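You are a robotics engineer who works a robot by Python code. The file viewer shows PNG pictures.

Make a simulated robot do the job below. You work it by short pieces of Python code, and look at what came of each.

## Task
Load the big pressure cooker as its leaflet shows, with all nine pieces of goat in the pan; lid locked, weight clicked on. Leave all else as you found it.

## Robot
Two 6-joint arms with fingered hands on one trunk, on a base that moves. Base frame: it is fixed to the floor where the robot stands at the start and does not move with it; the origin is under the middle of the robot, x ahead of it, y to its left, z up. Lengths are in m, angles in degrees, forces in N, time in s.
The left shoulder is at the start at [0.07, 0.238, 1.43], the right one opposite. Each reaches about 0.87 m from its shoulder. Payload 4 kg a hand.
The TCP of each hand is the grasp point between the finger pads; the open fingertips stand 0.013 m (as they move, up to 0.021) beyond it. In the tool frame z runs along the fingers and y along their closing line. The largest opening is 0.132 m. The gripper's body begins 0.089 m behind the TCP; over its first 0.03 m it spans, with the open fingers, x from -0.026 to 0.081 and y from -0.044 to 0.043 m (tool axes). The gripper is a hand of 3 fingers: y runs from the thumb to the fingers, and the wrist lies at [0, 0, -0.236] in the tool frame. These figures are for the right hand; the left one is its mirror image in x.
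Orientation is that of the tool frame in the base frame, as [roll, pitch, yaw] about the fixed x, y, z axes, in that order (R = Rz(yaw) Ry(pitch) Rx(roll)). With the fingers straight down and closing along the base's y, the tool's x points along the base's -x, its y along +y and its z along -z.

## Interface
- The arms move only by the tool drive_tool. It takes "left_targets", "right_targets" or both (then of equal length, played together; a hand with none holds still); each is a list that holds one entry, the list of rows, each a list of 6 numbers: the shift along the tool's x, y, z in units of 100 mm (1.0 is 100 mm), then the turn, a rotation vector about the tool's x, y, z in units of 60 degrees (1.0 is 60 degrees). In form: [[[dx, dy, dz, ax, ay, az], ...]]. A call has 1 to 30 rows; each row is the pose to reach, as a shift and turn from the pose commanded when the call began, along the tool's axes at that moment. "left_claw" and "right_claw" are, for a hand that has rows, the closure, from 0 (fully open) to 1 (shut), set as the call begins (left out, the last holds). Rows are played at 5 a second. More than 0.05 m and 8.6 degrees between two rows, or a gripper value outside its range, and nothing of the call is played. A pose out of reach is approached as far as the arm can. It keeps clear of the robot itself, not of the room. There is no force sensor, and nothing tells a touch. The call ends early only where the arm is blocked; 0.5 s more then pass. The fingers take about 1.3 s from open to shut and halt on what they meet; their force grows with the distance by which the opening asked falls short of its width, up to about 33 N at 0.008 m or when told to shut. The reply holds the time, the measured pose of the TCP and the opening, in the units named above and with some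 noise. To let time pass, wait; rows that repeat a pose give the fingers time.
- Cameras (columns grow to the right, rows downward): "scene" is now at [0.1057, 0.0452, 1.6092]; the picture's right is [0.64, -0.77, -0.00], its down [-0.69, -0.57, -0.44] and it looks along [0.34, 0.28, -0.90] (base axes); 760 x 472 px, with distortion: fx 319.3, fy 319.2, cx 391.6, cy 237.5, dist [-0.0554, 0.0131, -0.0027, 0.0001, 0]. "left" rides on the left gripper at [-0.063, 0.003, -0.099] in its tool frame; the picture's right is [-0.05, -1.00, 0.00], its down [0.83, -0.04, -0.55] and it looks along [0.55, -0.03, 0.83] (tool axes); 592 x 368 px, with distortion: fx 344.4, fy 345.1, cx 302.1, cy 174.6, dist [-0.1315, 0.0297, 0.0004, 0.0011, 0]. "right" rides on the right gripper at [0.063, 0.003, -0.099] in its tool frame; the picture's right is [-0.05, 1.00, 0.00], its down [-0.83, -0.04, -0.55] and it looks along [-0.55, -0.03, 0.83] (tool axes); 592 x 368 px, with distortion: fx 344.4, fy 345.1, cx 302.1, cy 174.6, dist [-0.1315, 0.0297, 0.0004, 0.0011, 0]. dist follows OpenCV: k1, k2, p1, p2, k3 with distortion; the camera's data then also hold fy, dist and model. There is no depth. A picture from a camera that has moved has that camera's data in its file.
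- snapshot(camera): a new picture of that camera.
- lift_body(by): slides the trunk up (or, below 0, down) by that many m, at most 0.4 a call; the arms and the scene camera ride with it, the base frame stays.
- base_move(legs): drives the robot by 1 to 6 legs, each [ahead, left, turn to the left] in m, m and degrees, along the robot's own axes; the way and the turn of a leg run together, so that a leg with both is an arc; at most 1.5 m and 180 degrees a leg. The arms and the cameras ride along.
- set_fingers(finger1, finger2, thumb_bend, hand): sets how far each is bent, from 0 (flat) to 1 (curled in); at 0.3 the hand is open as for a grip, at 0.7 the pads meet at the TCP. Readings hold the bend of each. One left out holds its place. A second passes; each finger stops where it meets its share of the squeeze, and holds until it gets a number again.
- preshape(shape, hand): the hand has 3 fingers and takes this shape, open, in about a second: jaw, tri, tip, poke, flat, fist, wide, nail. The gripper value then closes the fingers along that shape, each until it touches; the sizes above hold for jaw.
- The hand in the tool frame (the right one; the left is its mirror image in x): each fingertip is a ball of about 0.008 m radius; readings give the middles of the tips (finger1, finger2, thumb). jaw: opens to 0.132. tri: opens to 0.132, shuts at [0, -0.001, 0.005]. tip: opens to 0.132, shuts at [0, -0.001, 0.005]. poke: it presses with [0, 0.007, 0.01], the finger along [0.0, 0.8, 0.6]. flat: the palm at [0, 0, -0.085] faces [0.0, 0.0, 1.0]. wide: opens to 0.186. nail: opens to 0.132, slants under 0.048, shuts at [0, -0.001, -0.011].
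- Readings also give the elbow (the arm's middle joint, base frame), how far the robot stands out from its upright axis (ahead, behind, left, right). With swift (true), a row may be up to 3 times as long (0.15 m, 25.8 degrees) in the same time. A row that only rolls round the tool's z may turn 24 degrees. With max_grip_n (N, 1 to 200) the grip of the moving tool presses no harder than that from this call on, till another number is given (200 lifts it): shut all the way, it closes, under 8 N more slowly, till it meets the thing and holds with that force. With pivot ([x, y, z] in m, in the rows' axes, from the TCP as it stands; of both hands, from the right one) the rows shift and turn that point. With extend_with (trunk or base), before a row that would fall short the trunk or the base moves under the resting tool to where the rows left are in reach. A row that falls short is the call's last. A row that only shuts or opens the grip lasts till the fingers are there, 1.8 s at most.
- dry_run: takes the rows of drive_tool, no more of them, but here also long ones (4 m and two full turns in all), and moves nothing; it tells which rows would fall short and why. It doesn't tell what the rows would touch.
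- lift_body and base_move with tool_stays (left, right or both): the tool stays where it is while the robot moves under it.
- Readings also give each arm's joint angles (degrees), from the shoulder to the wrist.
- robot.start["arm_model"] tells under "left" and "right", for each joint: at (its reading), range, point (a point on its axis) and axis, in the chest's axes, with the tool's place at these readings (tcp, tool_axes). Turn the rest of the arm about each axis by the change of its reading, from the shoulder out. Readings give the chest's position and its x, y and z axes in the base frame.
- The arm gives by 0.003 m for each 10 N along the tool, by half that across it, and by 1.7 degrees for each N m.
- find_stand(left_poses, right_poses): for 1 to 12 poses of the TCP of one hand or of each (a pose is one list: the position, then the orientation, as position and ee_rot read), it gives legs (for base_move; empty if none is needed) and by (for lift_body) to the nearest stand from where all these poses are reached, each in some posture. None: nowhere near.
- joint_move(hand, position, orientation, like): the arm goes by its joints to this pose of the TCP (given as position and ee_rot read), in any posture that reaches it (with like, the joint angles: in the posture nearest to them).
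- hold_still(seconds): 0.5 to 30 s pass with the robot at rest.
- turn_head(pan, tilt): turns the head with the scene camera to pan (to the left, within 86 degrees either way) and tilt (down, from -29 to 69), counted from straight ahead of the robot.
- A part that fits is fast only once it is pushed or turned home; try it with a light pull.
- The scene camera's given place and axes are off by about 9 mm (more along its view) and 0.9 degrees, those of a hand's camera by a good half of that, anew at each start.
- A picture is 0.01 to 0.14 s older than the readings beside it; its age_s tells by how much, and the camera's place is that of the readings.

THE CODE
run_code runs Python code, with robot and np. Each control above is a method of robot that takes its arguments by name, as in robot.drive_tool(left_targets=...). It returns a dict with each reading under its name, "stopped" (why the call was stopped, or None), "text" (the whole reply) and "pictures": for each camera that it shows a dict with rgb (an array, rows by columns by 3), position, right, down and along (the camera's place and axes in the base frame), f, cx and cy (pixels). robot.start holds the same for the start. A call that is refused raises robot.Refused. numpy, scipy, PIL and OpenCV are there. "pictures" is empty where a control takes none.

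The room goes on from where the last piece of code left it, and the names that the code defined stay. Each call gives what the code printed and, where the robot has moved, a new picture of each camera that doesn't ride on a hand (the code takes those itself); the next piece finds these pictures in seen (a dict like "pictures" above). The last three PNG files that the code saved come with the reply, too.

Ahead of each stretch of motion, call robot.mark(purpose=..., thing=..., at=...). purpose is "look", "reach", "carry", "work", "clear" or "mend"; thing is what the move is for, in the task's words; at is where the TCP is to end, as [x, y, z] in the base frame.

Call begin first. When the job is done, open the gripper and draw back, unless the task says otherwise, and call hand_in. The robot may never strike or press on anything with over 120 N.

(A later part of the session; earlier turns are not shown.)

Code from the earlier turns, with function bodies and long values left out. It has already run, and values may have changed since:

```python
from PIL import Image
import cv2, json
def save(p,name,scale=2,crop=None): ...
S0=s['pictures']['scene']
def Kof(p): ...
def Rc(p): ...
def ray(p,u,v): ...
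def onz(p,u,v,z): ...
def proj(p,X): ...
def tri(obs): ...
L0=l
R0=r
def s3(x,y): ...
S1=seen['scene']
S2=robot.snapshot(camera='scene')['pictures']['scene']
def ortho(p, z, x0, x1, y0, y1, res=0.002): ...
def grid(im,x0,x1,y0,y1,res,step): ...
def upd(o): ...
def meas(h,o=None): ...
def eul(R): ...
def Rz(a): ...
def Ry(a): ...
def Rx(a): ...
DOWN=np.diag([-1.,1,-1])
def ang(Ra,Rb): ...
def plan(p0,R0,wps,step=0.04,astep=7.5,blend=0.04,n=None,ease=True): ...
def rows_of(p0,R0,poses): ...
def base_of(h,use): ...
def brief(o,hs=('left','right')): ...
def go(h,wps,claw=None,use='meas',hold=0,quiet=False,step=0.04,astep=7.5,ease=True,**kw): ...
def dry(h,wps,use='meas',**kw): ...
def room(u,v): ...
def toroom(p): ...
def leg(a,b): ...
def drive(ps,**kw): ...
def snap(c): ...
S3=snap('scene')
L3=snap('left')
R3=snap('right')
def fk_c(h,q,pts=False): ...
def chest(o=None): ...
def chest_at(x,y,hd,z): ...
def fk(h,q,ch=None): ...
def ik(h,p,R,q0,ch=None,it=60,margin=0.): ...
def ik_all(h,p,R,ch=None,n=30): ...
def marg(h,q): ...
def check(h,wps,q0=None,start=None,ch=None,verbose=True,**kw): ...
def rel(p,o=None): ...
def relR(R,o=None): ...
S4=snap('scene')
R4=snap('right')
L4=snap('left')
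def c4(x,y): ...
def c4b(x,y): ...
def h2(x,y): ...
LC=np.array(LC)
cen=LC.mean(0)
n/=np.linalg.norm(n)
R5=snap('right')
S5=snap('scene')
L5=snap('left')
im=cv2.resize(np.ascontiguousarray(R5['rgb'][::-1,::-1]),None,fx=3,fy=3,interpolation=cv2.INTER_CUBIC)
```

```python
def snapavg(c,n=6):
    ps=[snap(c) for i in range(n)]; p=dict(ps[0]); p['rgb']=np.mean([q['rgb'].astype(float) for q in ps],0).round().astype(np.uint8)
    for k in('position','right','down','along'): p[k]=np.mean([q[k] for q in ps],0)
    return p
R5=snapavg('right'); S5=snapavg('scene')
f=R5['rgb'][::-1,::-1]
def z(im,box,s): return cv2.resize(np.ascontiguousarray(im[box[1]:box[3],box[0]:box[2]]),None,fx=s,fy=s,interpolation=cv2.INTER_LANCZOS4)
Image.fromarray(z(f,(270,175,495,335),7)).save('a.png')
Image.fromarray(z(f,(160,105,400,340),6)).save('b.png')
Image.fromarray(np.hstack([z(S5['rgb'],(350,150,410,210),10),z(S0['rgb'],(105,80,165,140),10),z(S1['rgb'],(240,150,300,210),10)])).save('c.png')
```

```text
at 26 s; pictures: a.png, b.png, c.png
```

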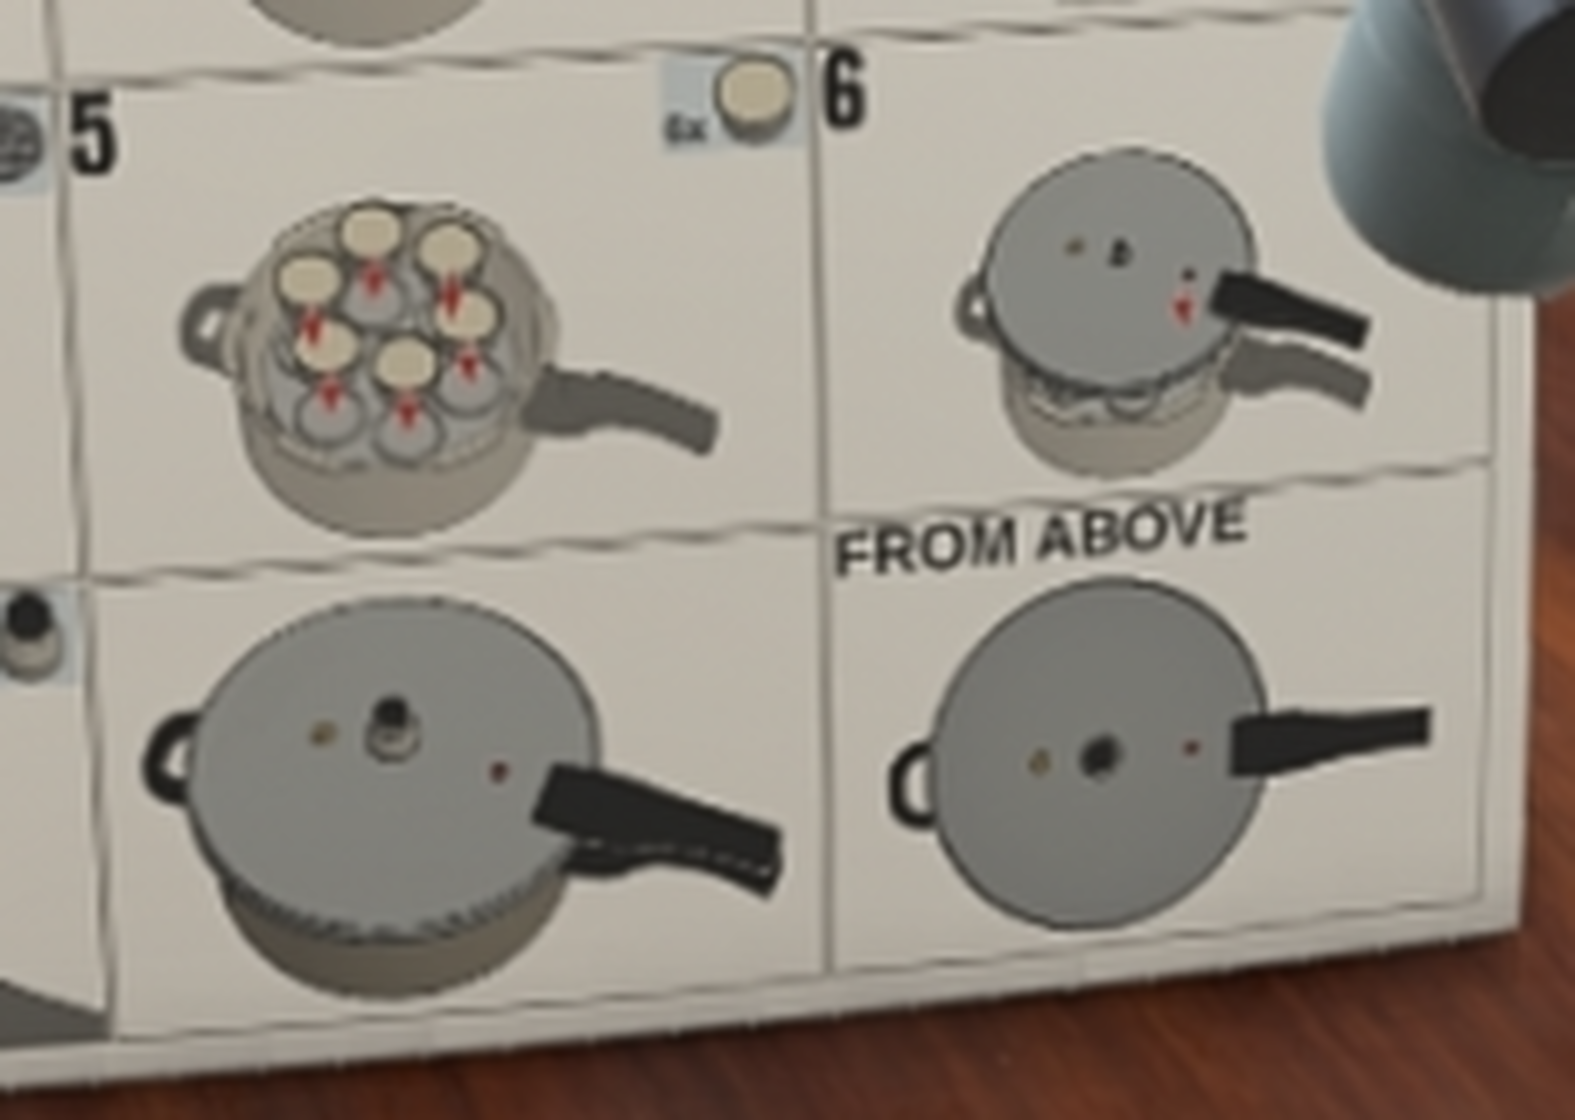

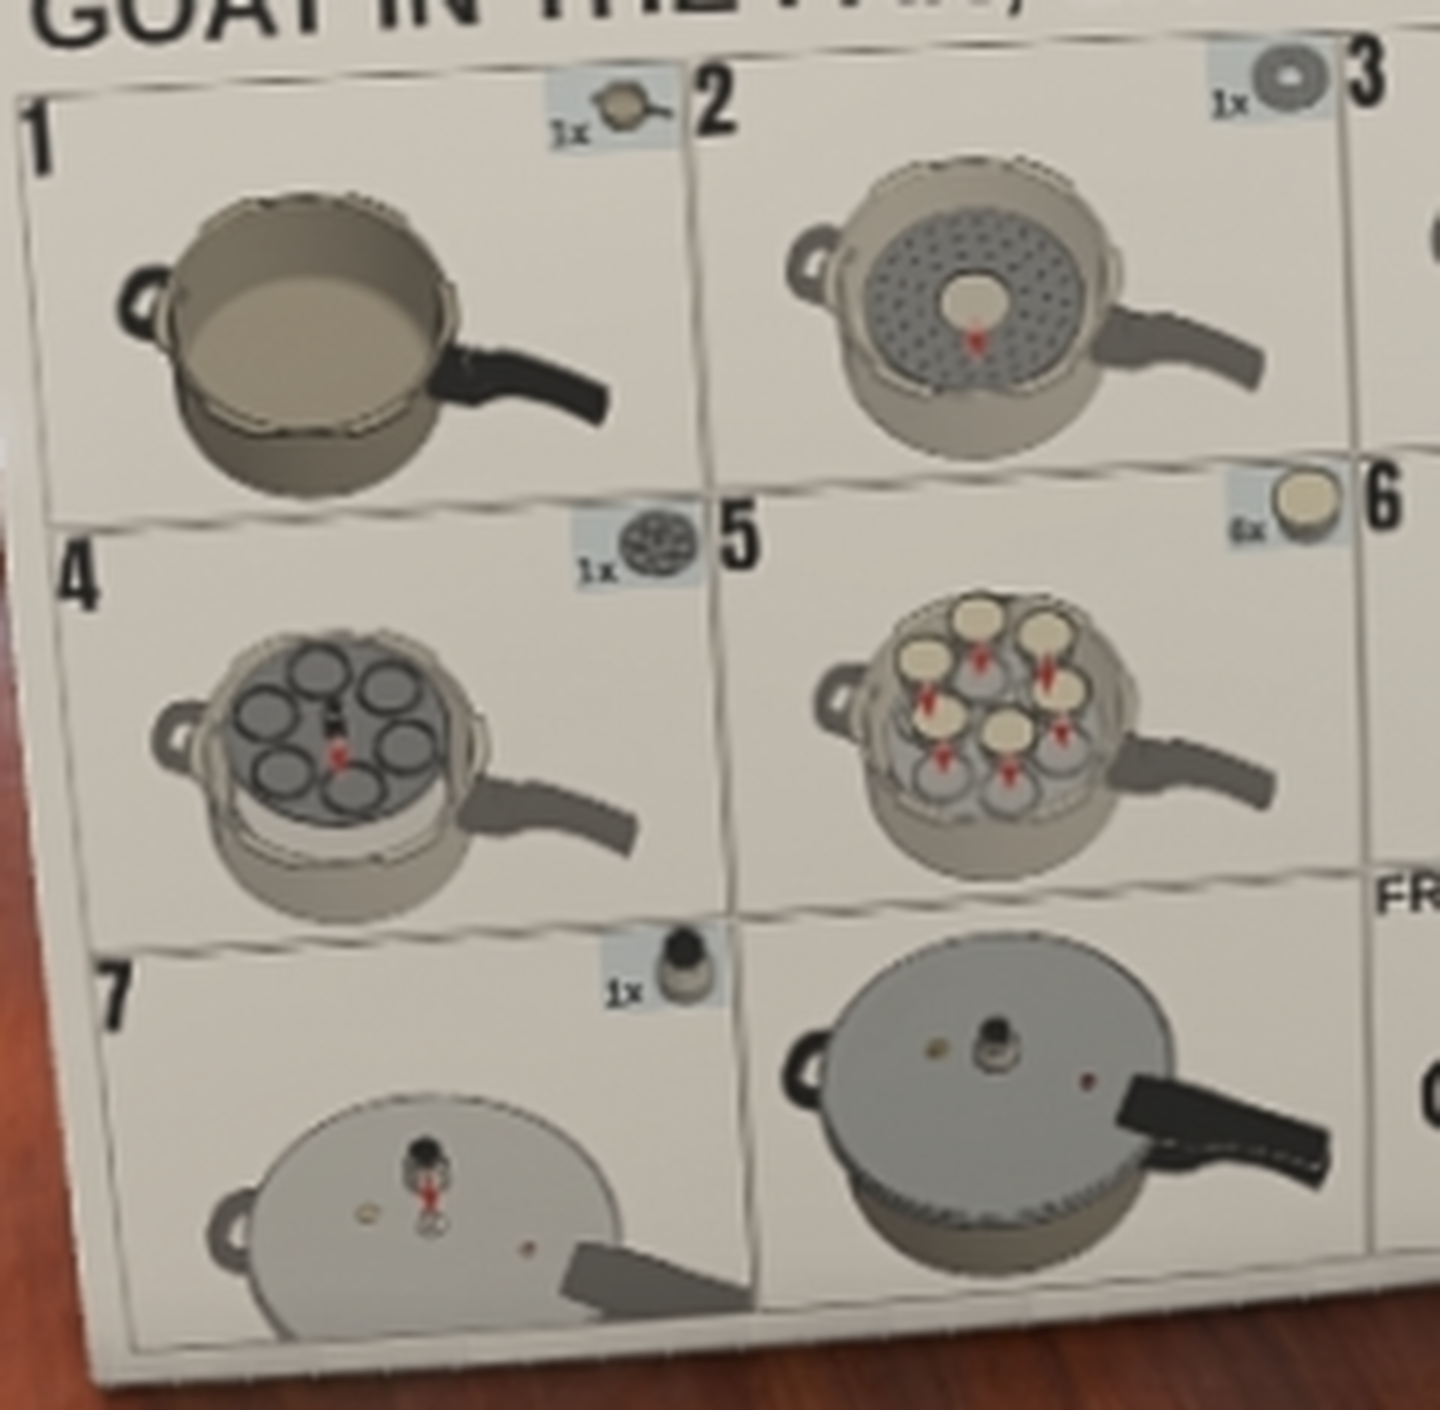

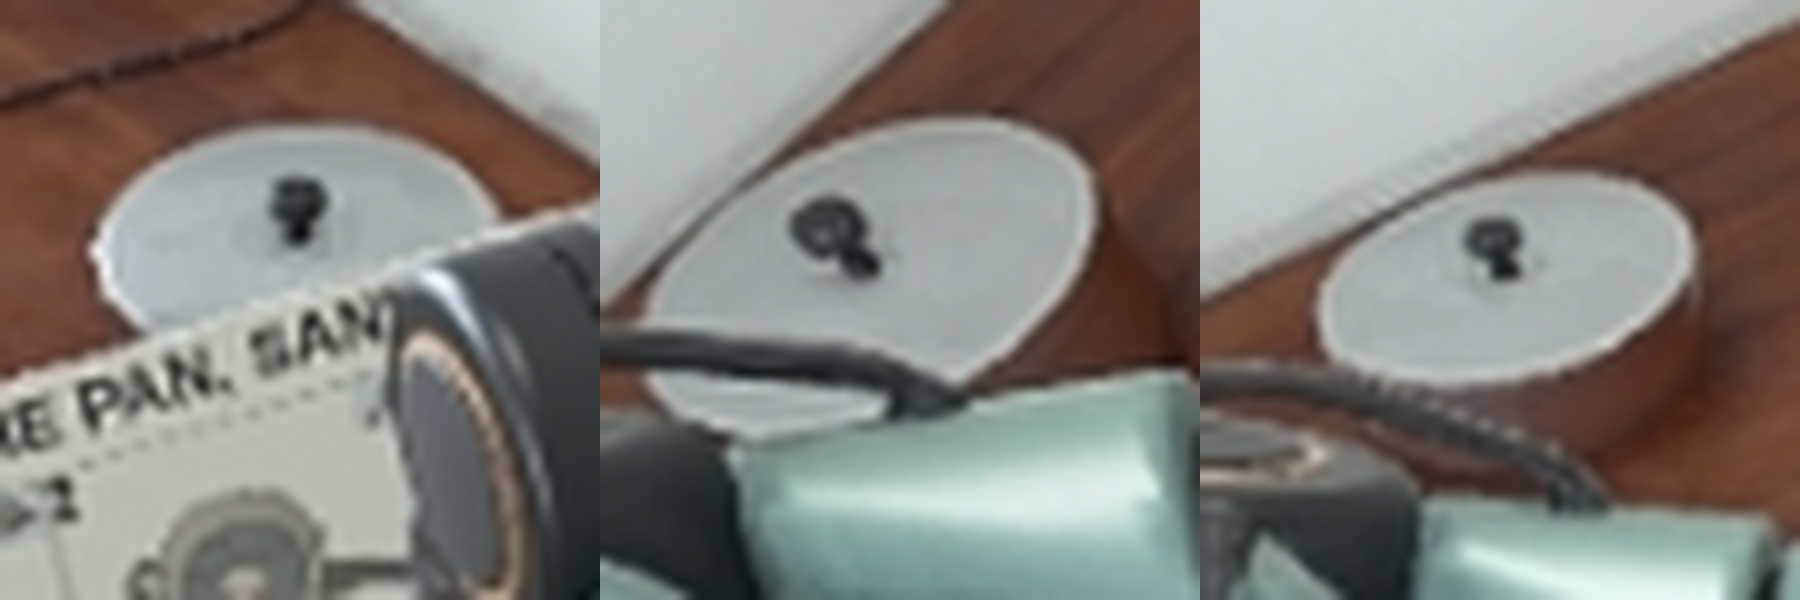

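```python
robot.mark(purpose='look',thing='pressure cooker',at=[0.72,0.86,1.10])
o=upd(robot.lift_body(by=0.06)); brief(o)
w=[(rel((0.555,-0.24,1.10)),relR(Ry(-3)@DOWN))]
ok,q,mm=check('right',w); t=dry('right',w); print(t)
if ok and 'fall short' not in t:
    go('right',w)
    upd(robot.turn_head(pan=0,tilt=54))
    p=room(1.44,0.37)
    drive([(p[0],p[1],196.7)])
    R6=snapavg('right',4); S6=snapavg('scene',4); L6=snap('left')
    save(R6,'r6.png',3); save(S6,'s6.png',2)
```

```text
t 27.5 stopped None base [1.4004, 1.0327, -179.2] chestz 1.489
  left [1.069, 0.6025, 1.0533] [-179.8, -0.1, 1.3] gap 0.1321 q [-24.4, 69.1, 0.0, 117.7, 60.6, -77.6, 116.4]
  right [0.8156, 1.2627, 1.1451] [-179.8, 21.9, 1.1] gap 0.1322 q [21.3, 0.5, 0.0, 105.3, 0.5, -104.6, -89.8]
rows 5 worst 0.0000 margin 0.9 maxjump 4.9 q_end [  27.    1.    0.   90.    1. -114.  -90.]
every row is in reach
right fingertips at the last pose, as now bent (base frame): [[0.855, 1.191, 1.095], [0.831, 1.19, 1.097], [0.841, 1.339, 1.097]]
t 29.0 stopped None base [1.4004, 1.0327, -179.2] chestz 1.4895
  right [0.8424, 1.264, 1.1007] [179.9, 2.8, 1.2] gap 0.1322 q [27.1, 0.8, 0.0, 90.7, 1.1, -114.9, -89.8]
legs [[0.167, 0.243, 15.9]]
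t 32.8 stopped None base [1.2732, 0.7716, -163.2] chestz 1.4891
  left [1.0703, 0.263, 1.0517] [-179.8, -0.2, 16.6] gap 0.1321 q [-24.3, 69.0, 0.0, 117.6, 60.6, -77.7, 116.3]
  right [0.6759, 0.8405, 1.1019] [179.9, 2.8, 16.7] gap 0.1322 q [27.0, 0.8, 0.0, 90.9, 1.1, -114.9, -89.8]
at 33 s; pictures: scene, r6.png, s6.png
```

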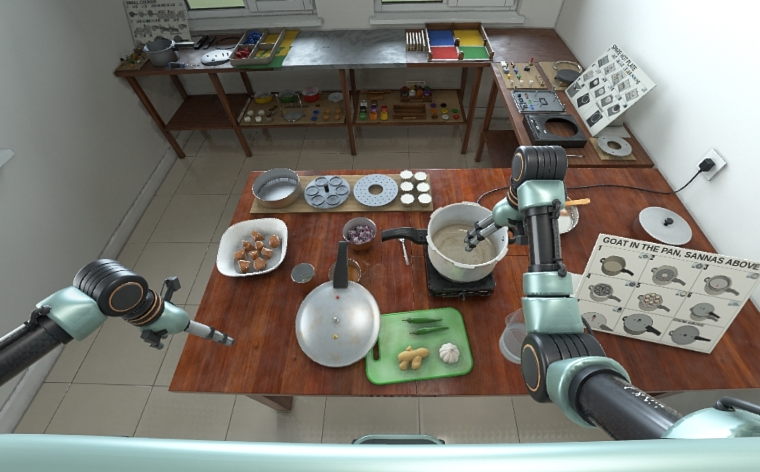

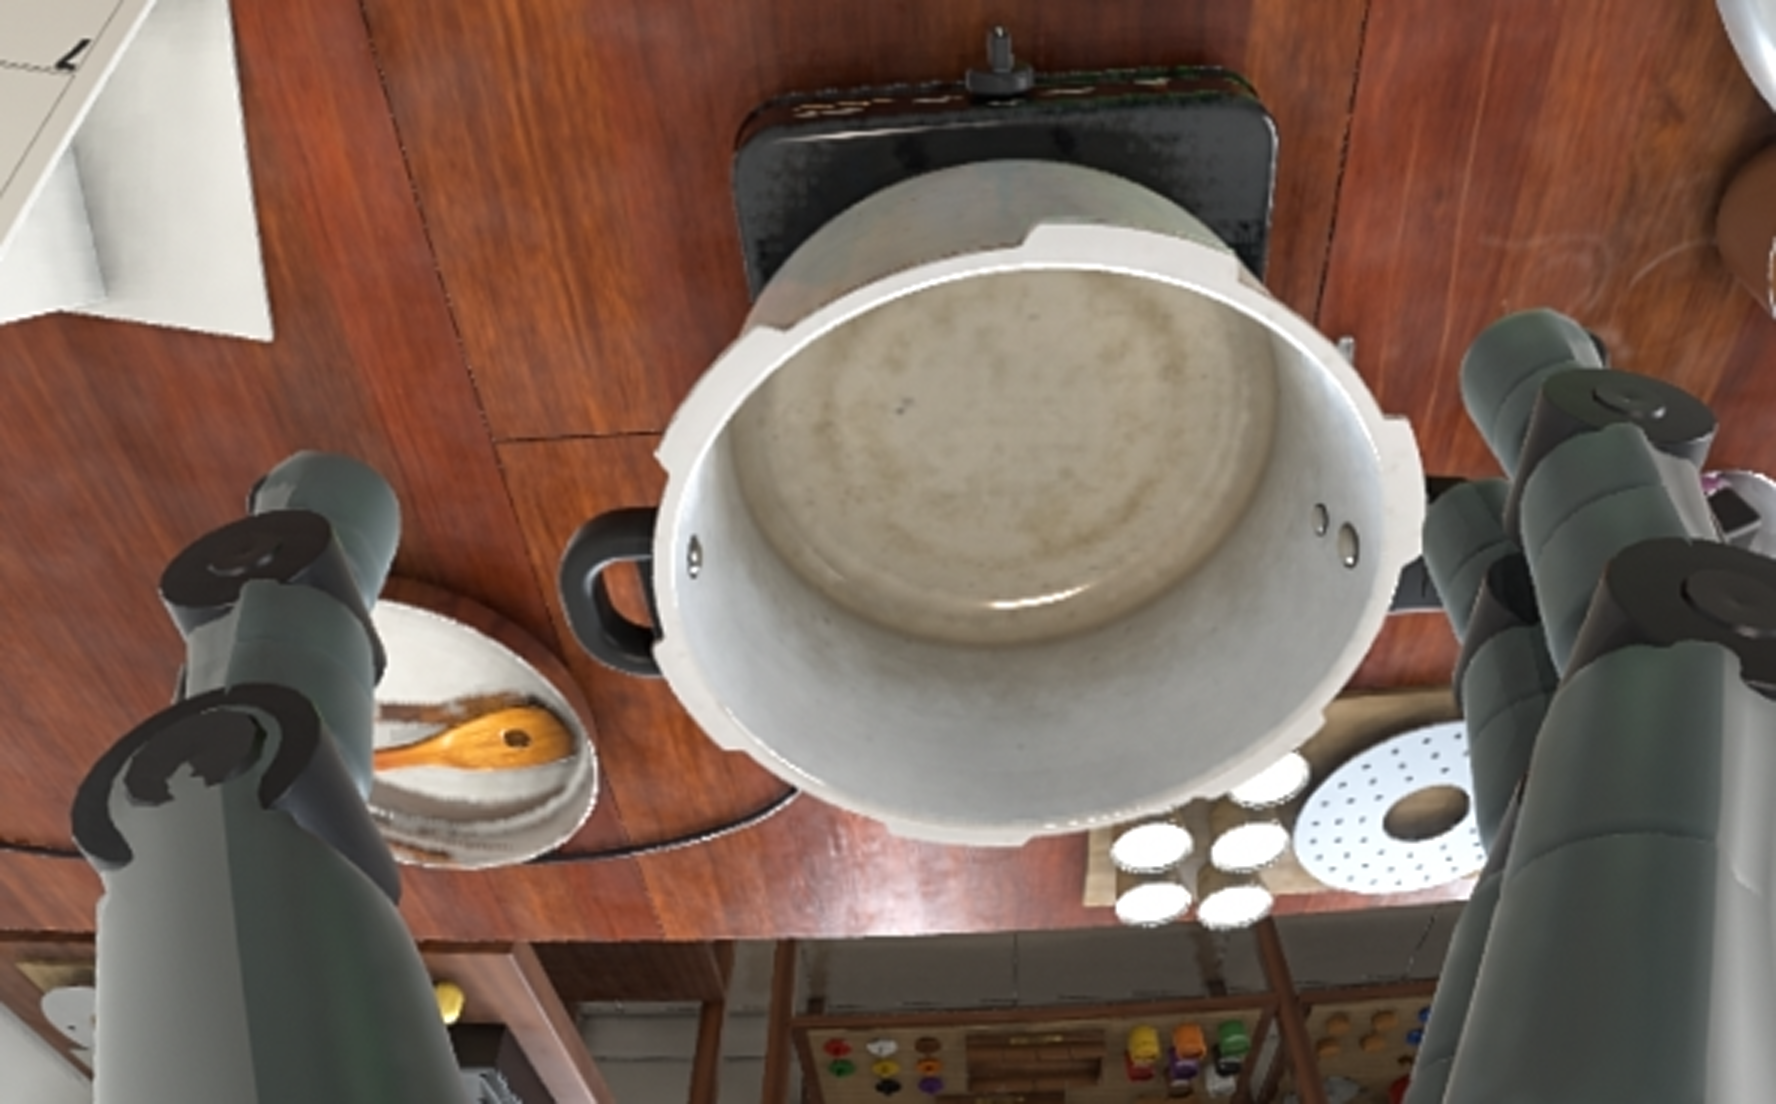

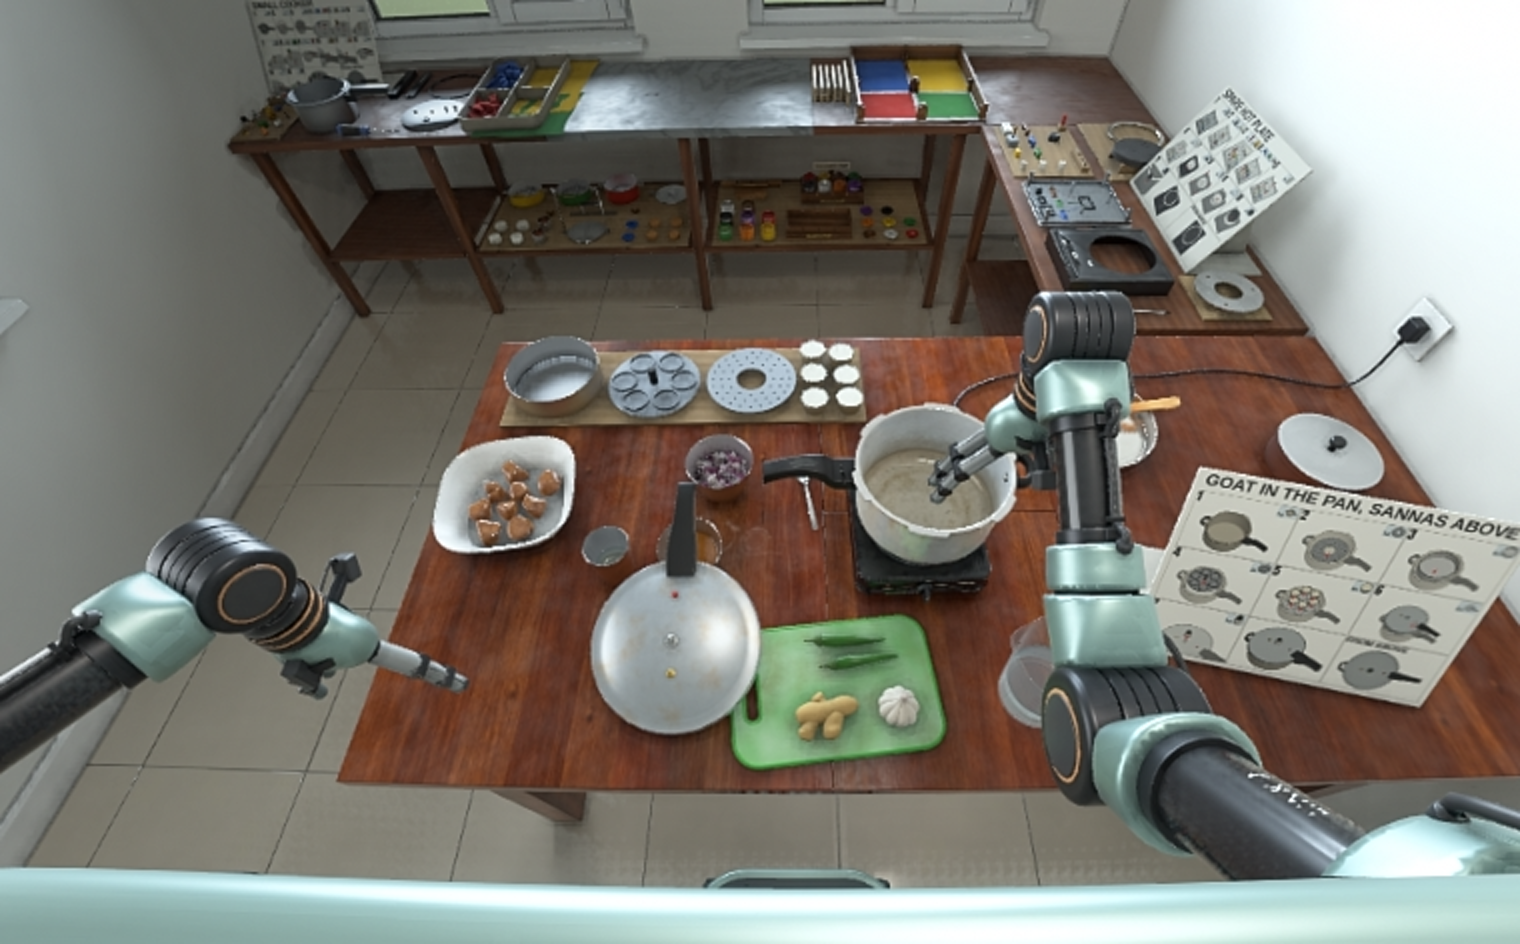

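```python
robot.mark(purpose='look',thing='weight',at=[0.83,0.36,1.10])
p=room(1.45,-0.14)
drive([(p[0],p[1],196.7)])
R7=snapavg('right',4); S7=snapavg('scene',4); L7=snap('left')
save(R7,'r7.png',3); save(S7,'s7.png',5,(300,150,640,400))
```

```text
legs [[-0.008, 0.513, -0.1]]
t 36.0 stopped None base [1.4252, 0.2816, -163.9] chestz 1.4888
  left [1.2191, -0.2173, 1.0532] [-180.0, -0.1, 16.1] gap 0.1321 q [-24.2, 68.8, 0.0, 117.7, 60.5, -77.9, 116.3]
  right [0.8283, 0.3632, 1.1007] [179.7, 2.8, 16.3] gap 0.1322 q [27.0, 0.9, 0.0, 90.8, 1.2, -114.8, -89.8]
at 36 s; pictures: scene, r7.png, s7.png
```

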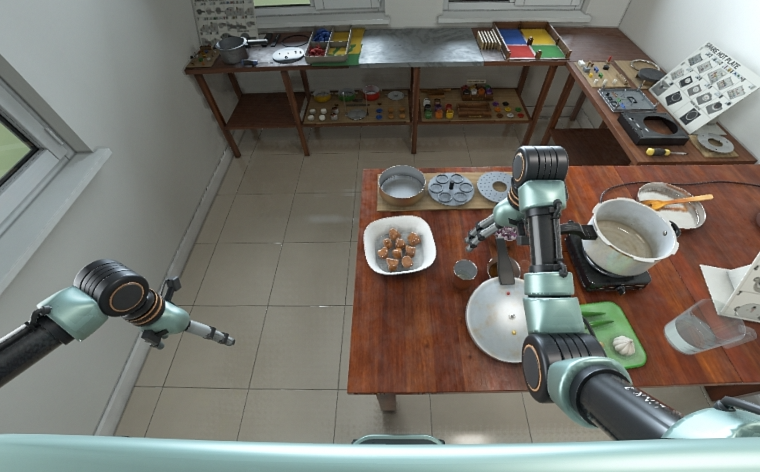

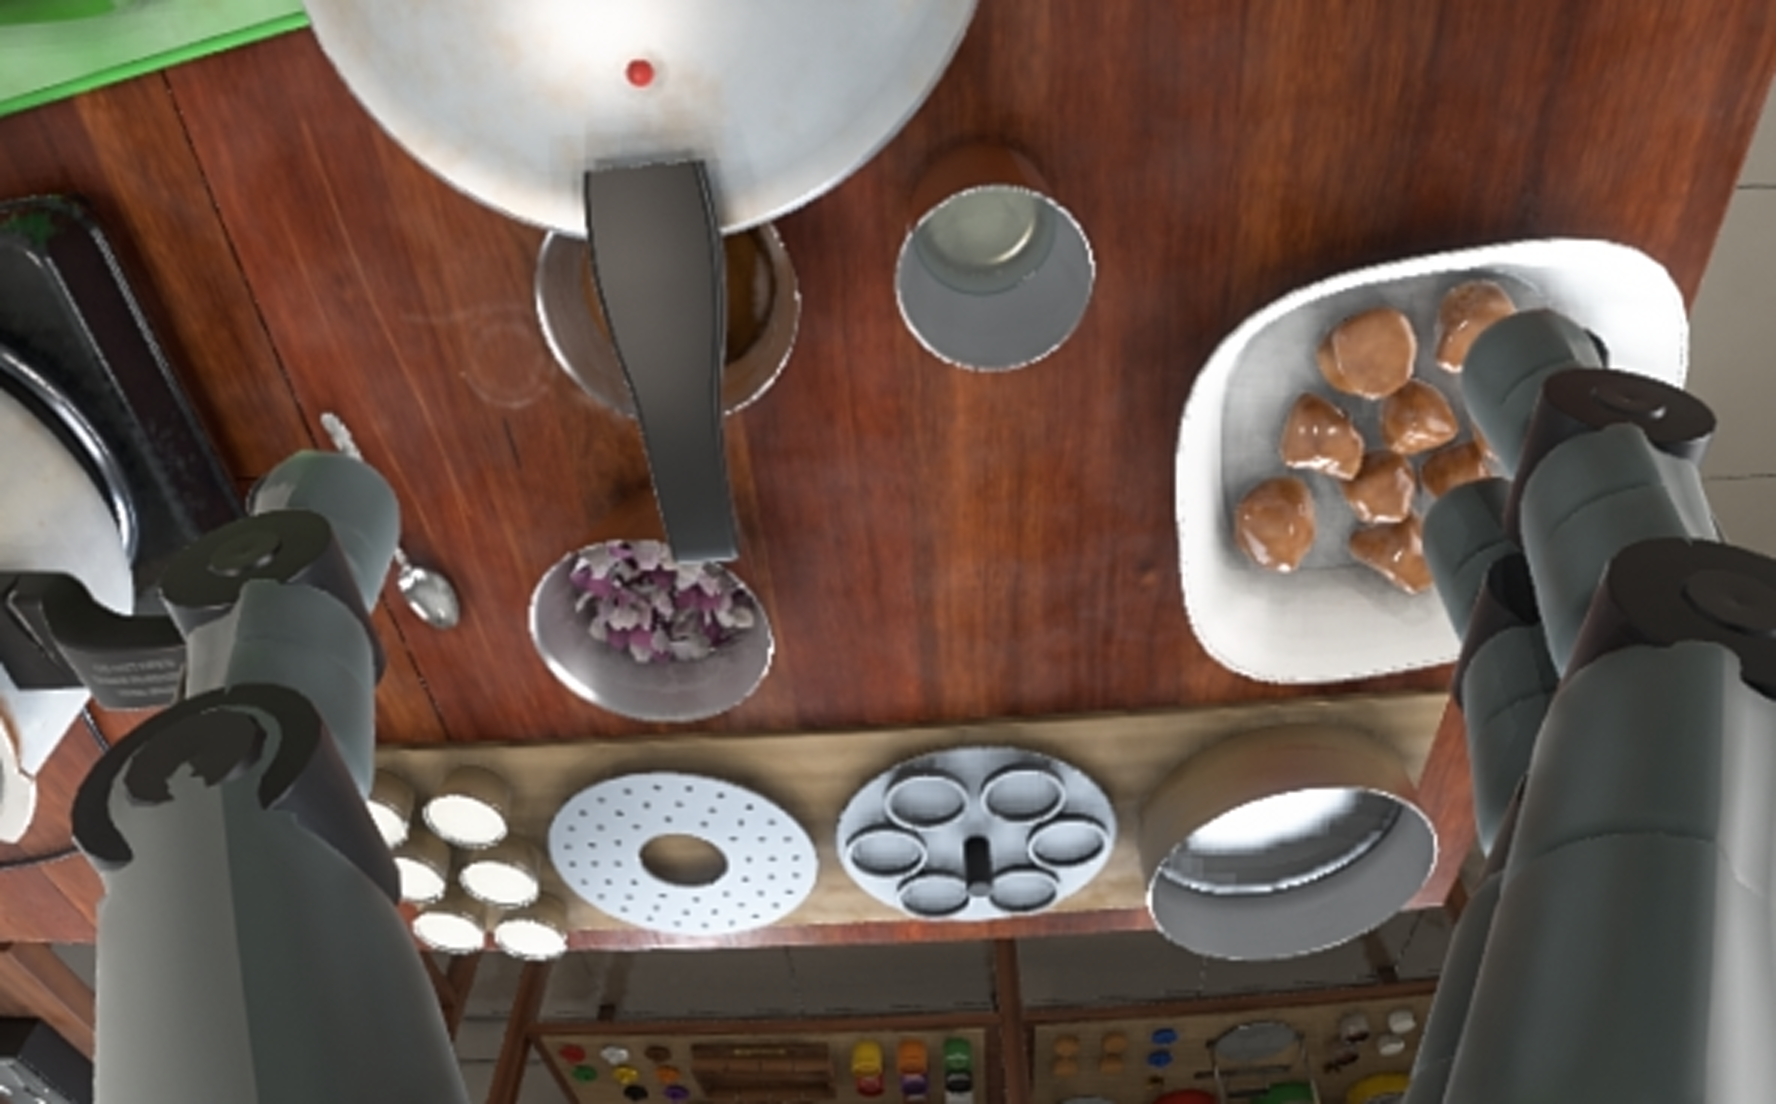

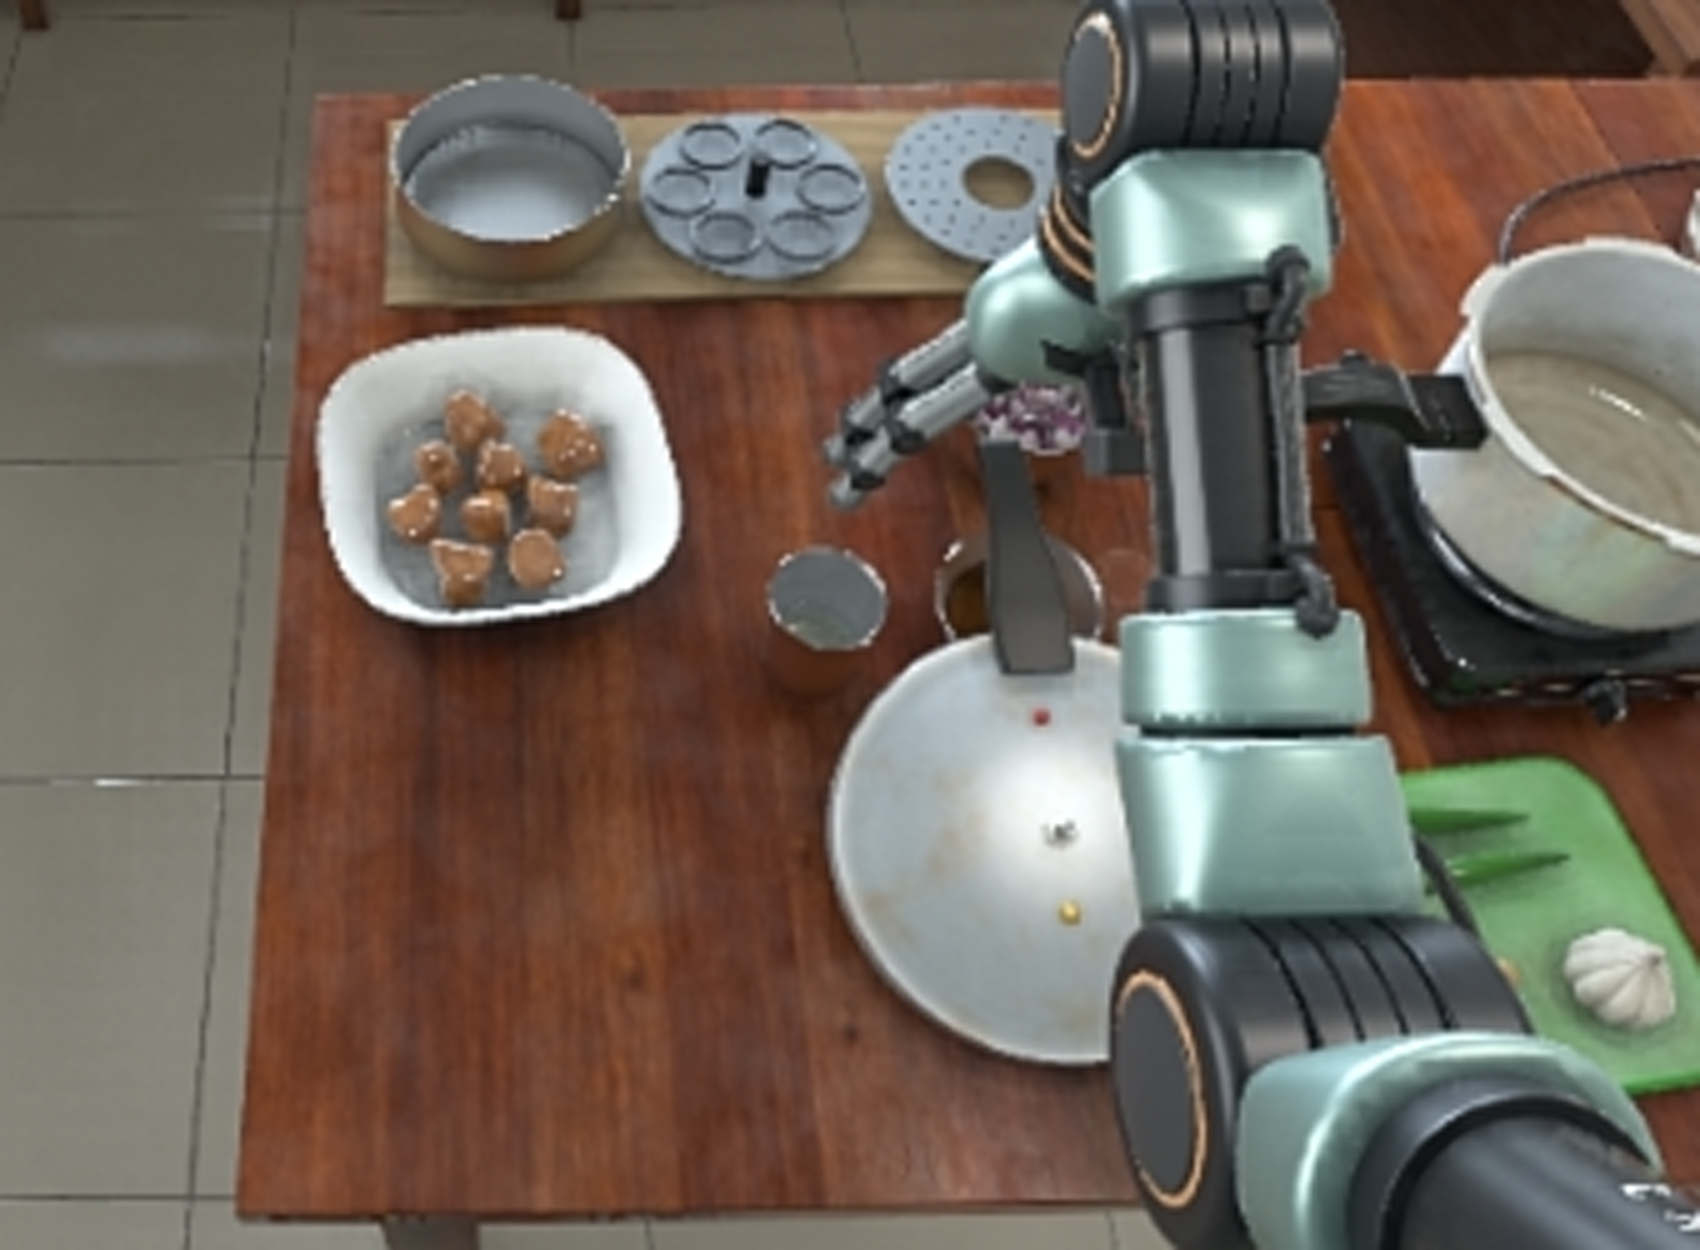

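```python
PICS=dict(S0=S0,S1=S1,S2=S2,S3=S3,S4=S4,S5=S5,S6=S6,S7=S7,L0=L0,L3=L3,L4=L4,L5=L5,L6=L6,L7=L7,R0=R0,R3=R3,R4=R4,R5=R5,R6=R6,R7=R7)
def camof(n): return n[0]
sift=cv2.SIFT_create(nfeatures=4000,contrastThreshold=0.015)
FEAT={}
def feats(n):
    if n not in FEAT:
        g=cv2.cvtColor(PICS[n]['rgb'],cv2.COLOR_RGB2GRAY); g=cv2.resize(g,None,fx=2,fy=2,interpolation=cv2.INTER_CUBIC)
        k,d=sift.detectAndCompute(g,None); pts=(np.array([x.pt for x in k])+.5-.25)/2-.5
        d=np.sqrt(d/np.maximum(d.sum(1,keepdims=True),1)).astype(np.float32)
        FEAT[n]=(pts,d)
    return FEAT[n]
def rays(p,uv):
    K,d=Kof(p); x=cv2.undistortPointsIter(np.array(uv,float).reshape(-1,1,2),K,d,None,None,(3,50,1e-9))[:,0]
    r=np.c_[x,np.ones(len(x))]@Rc(p).T; return r/np.linalg.norm(r,axis=1,keepdims=True)
def match(a,b,PP=None,tol=2.5):
    PP=PP or PICS
    (pa,da),(pb,db)=feats(a),feats(b)
    m=cv2.BFMatcher().knnMatch(da,db,k=2); m=[(x.queryIdx,x.trainIdx) for x,y in m if x.distance<0.75*y.distance]
    out=[]
    if not m: return out
    m=np.array(m); ra=rays(PP[a],pa[m[:,0]]); rb=rays(PP[b],pb[m[:,1]]); oa,ob=PP[a]['position'],PP[b]['position']
    for (i,j),u,v in zip(m,ra,rb):
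        if np.linalg.norm(pa[i]-pb[j])<3 and camof(a)==camof(b): continue
        A=np.c_[u,-v]; t=np.linalg.lstsq(A,ob-oa,rcond=None)[0]
        if t.min()<0.12 or t.max()>4.5: continue
        X=(oa+u*t[0]+ob+v*t[1])/2; e=np.linalg.norm(oa+u*t[0]-ob-v*t[1])
        if np.degrees(e/t.mean())<tol and -0.15<X[2]<1.35: out.append((i,j,X))
    return out
names=list(PICS); MM={}
for i,a in enumerate(names):
    for b in names[i+1:]:
        if np.linalg.norm(PICS[a]['position']-PICS[b]['position'])<0.1: continue
        m=match(a,b)
        if len(m)>=6: MM[a,b]=m
print({k:len(v) for k,v in MM.items()})
Image.fromarray(np.vstack([np.hstack([z(S0['rgb'],(390,95,490,185),8),z(S1['rgb'],(480,230,580,320),8)]),np.hstack([z(S2['rgb'],(100,290,200,380),8),z(S3['rgb'],(60,270,160,360),8)])])).save('a.png')
```

```text
{('S0', 'S3'): 13, ('S0', 'S6'): 7, ('S0', 'S7'): 6, ('S0', 'L4'): 17, ('S0', 'L6'): 19, ('S0', 'L7'): 14, ('S0', 'R0'): 11, ('S1', 'S2'): 86, ('S1', 'S3'): 30, ('S1', 'S4'): 12, ('S1', 'S5'): 9, ('S1', 'S6'): 6, ('S2', 'S3'): 46, ('S2', 'S7'): 10, ('S2', 'L4'): 6, ('S2', 'L6'): 11, ('S2', 'L7'): 7, ('S4', 'S5'): 205, ('S4', 'S6'): 178, ('S4', 'S7'): 130, ('S4', 'R4'): 137, ('S4', 'R5'): 59, ('S4', 'R6'): 9, ('S4', 'R7'): 25, ('S5', 'S6'): 264, ('S5', 'S7'): 37, ('S5', 'R4'): 101, ('S5', 'R5'): 70, ('S5', 'R6'): 19, ('S5', 'R7'): 8, ('S6', 'S7'): 276, ('S6', 'L0'): 11, ('S6', 'L3'): 7, ('S6', 'R4'): 124, ('S6', 'R5'): 93, ('S6', 'R7'): 23, ('S7', 'L0'): 10, ('S7', 'L3'): 7, ('S7', 'R4'): 60, ('S7', 'R5'): 14, ('S7', 'R6'): 11, ('S7', 'R7'): 25, ('L0', 'R6'): 17, ('L0', 'R7'): 36, ('L4', 'L5'): 13, ('L4', 'L6'): 19, ('L4', 'L7'): 13, ('L5', 'L6'): 29, ('L6', 'L7'): 11, ('L7', 'R3'): 8, ('R4', 'R5'): 189, ('R6', 'R7'): 31}
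at 36 s; pictures: a.png
```

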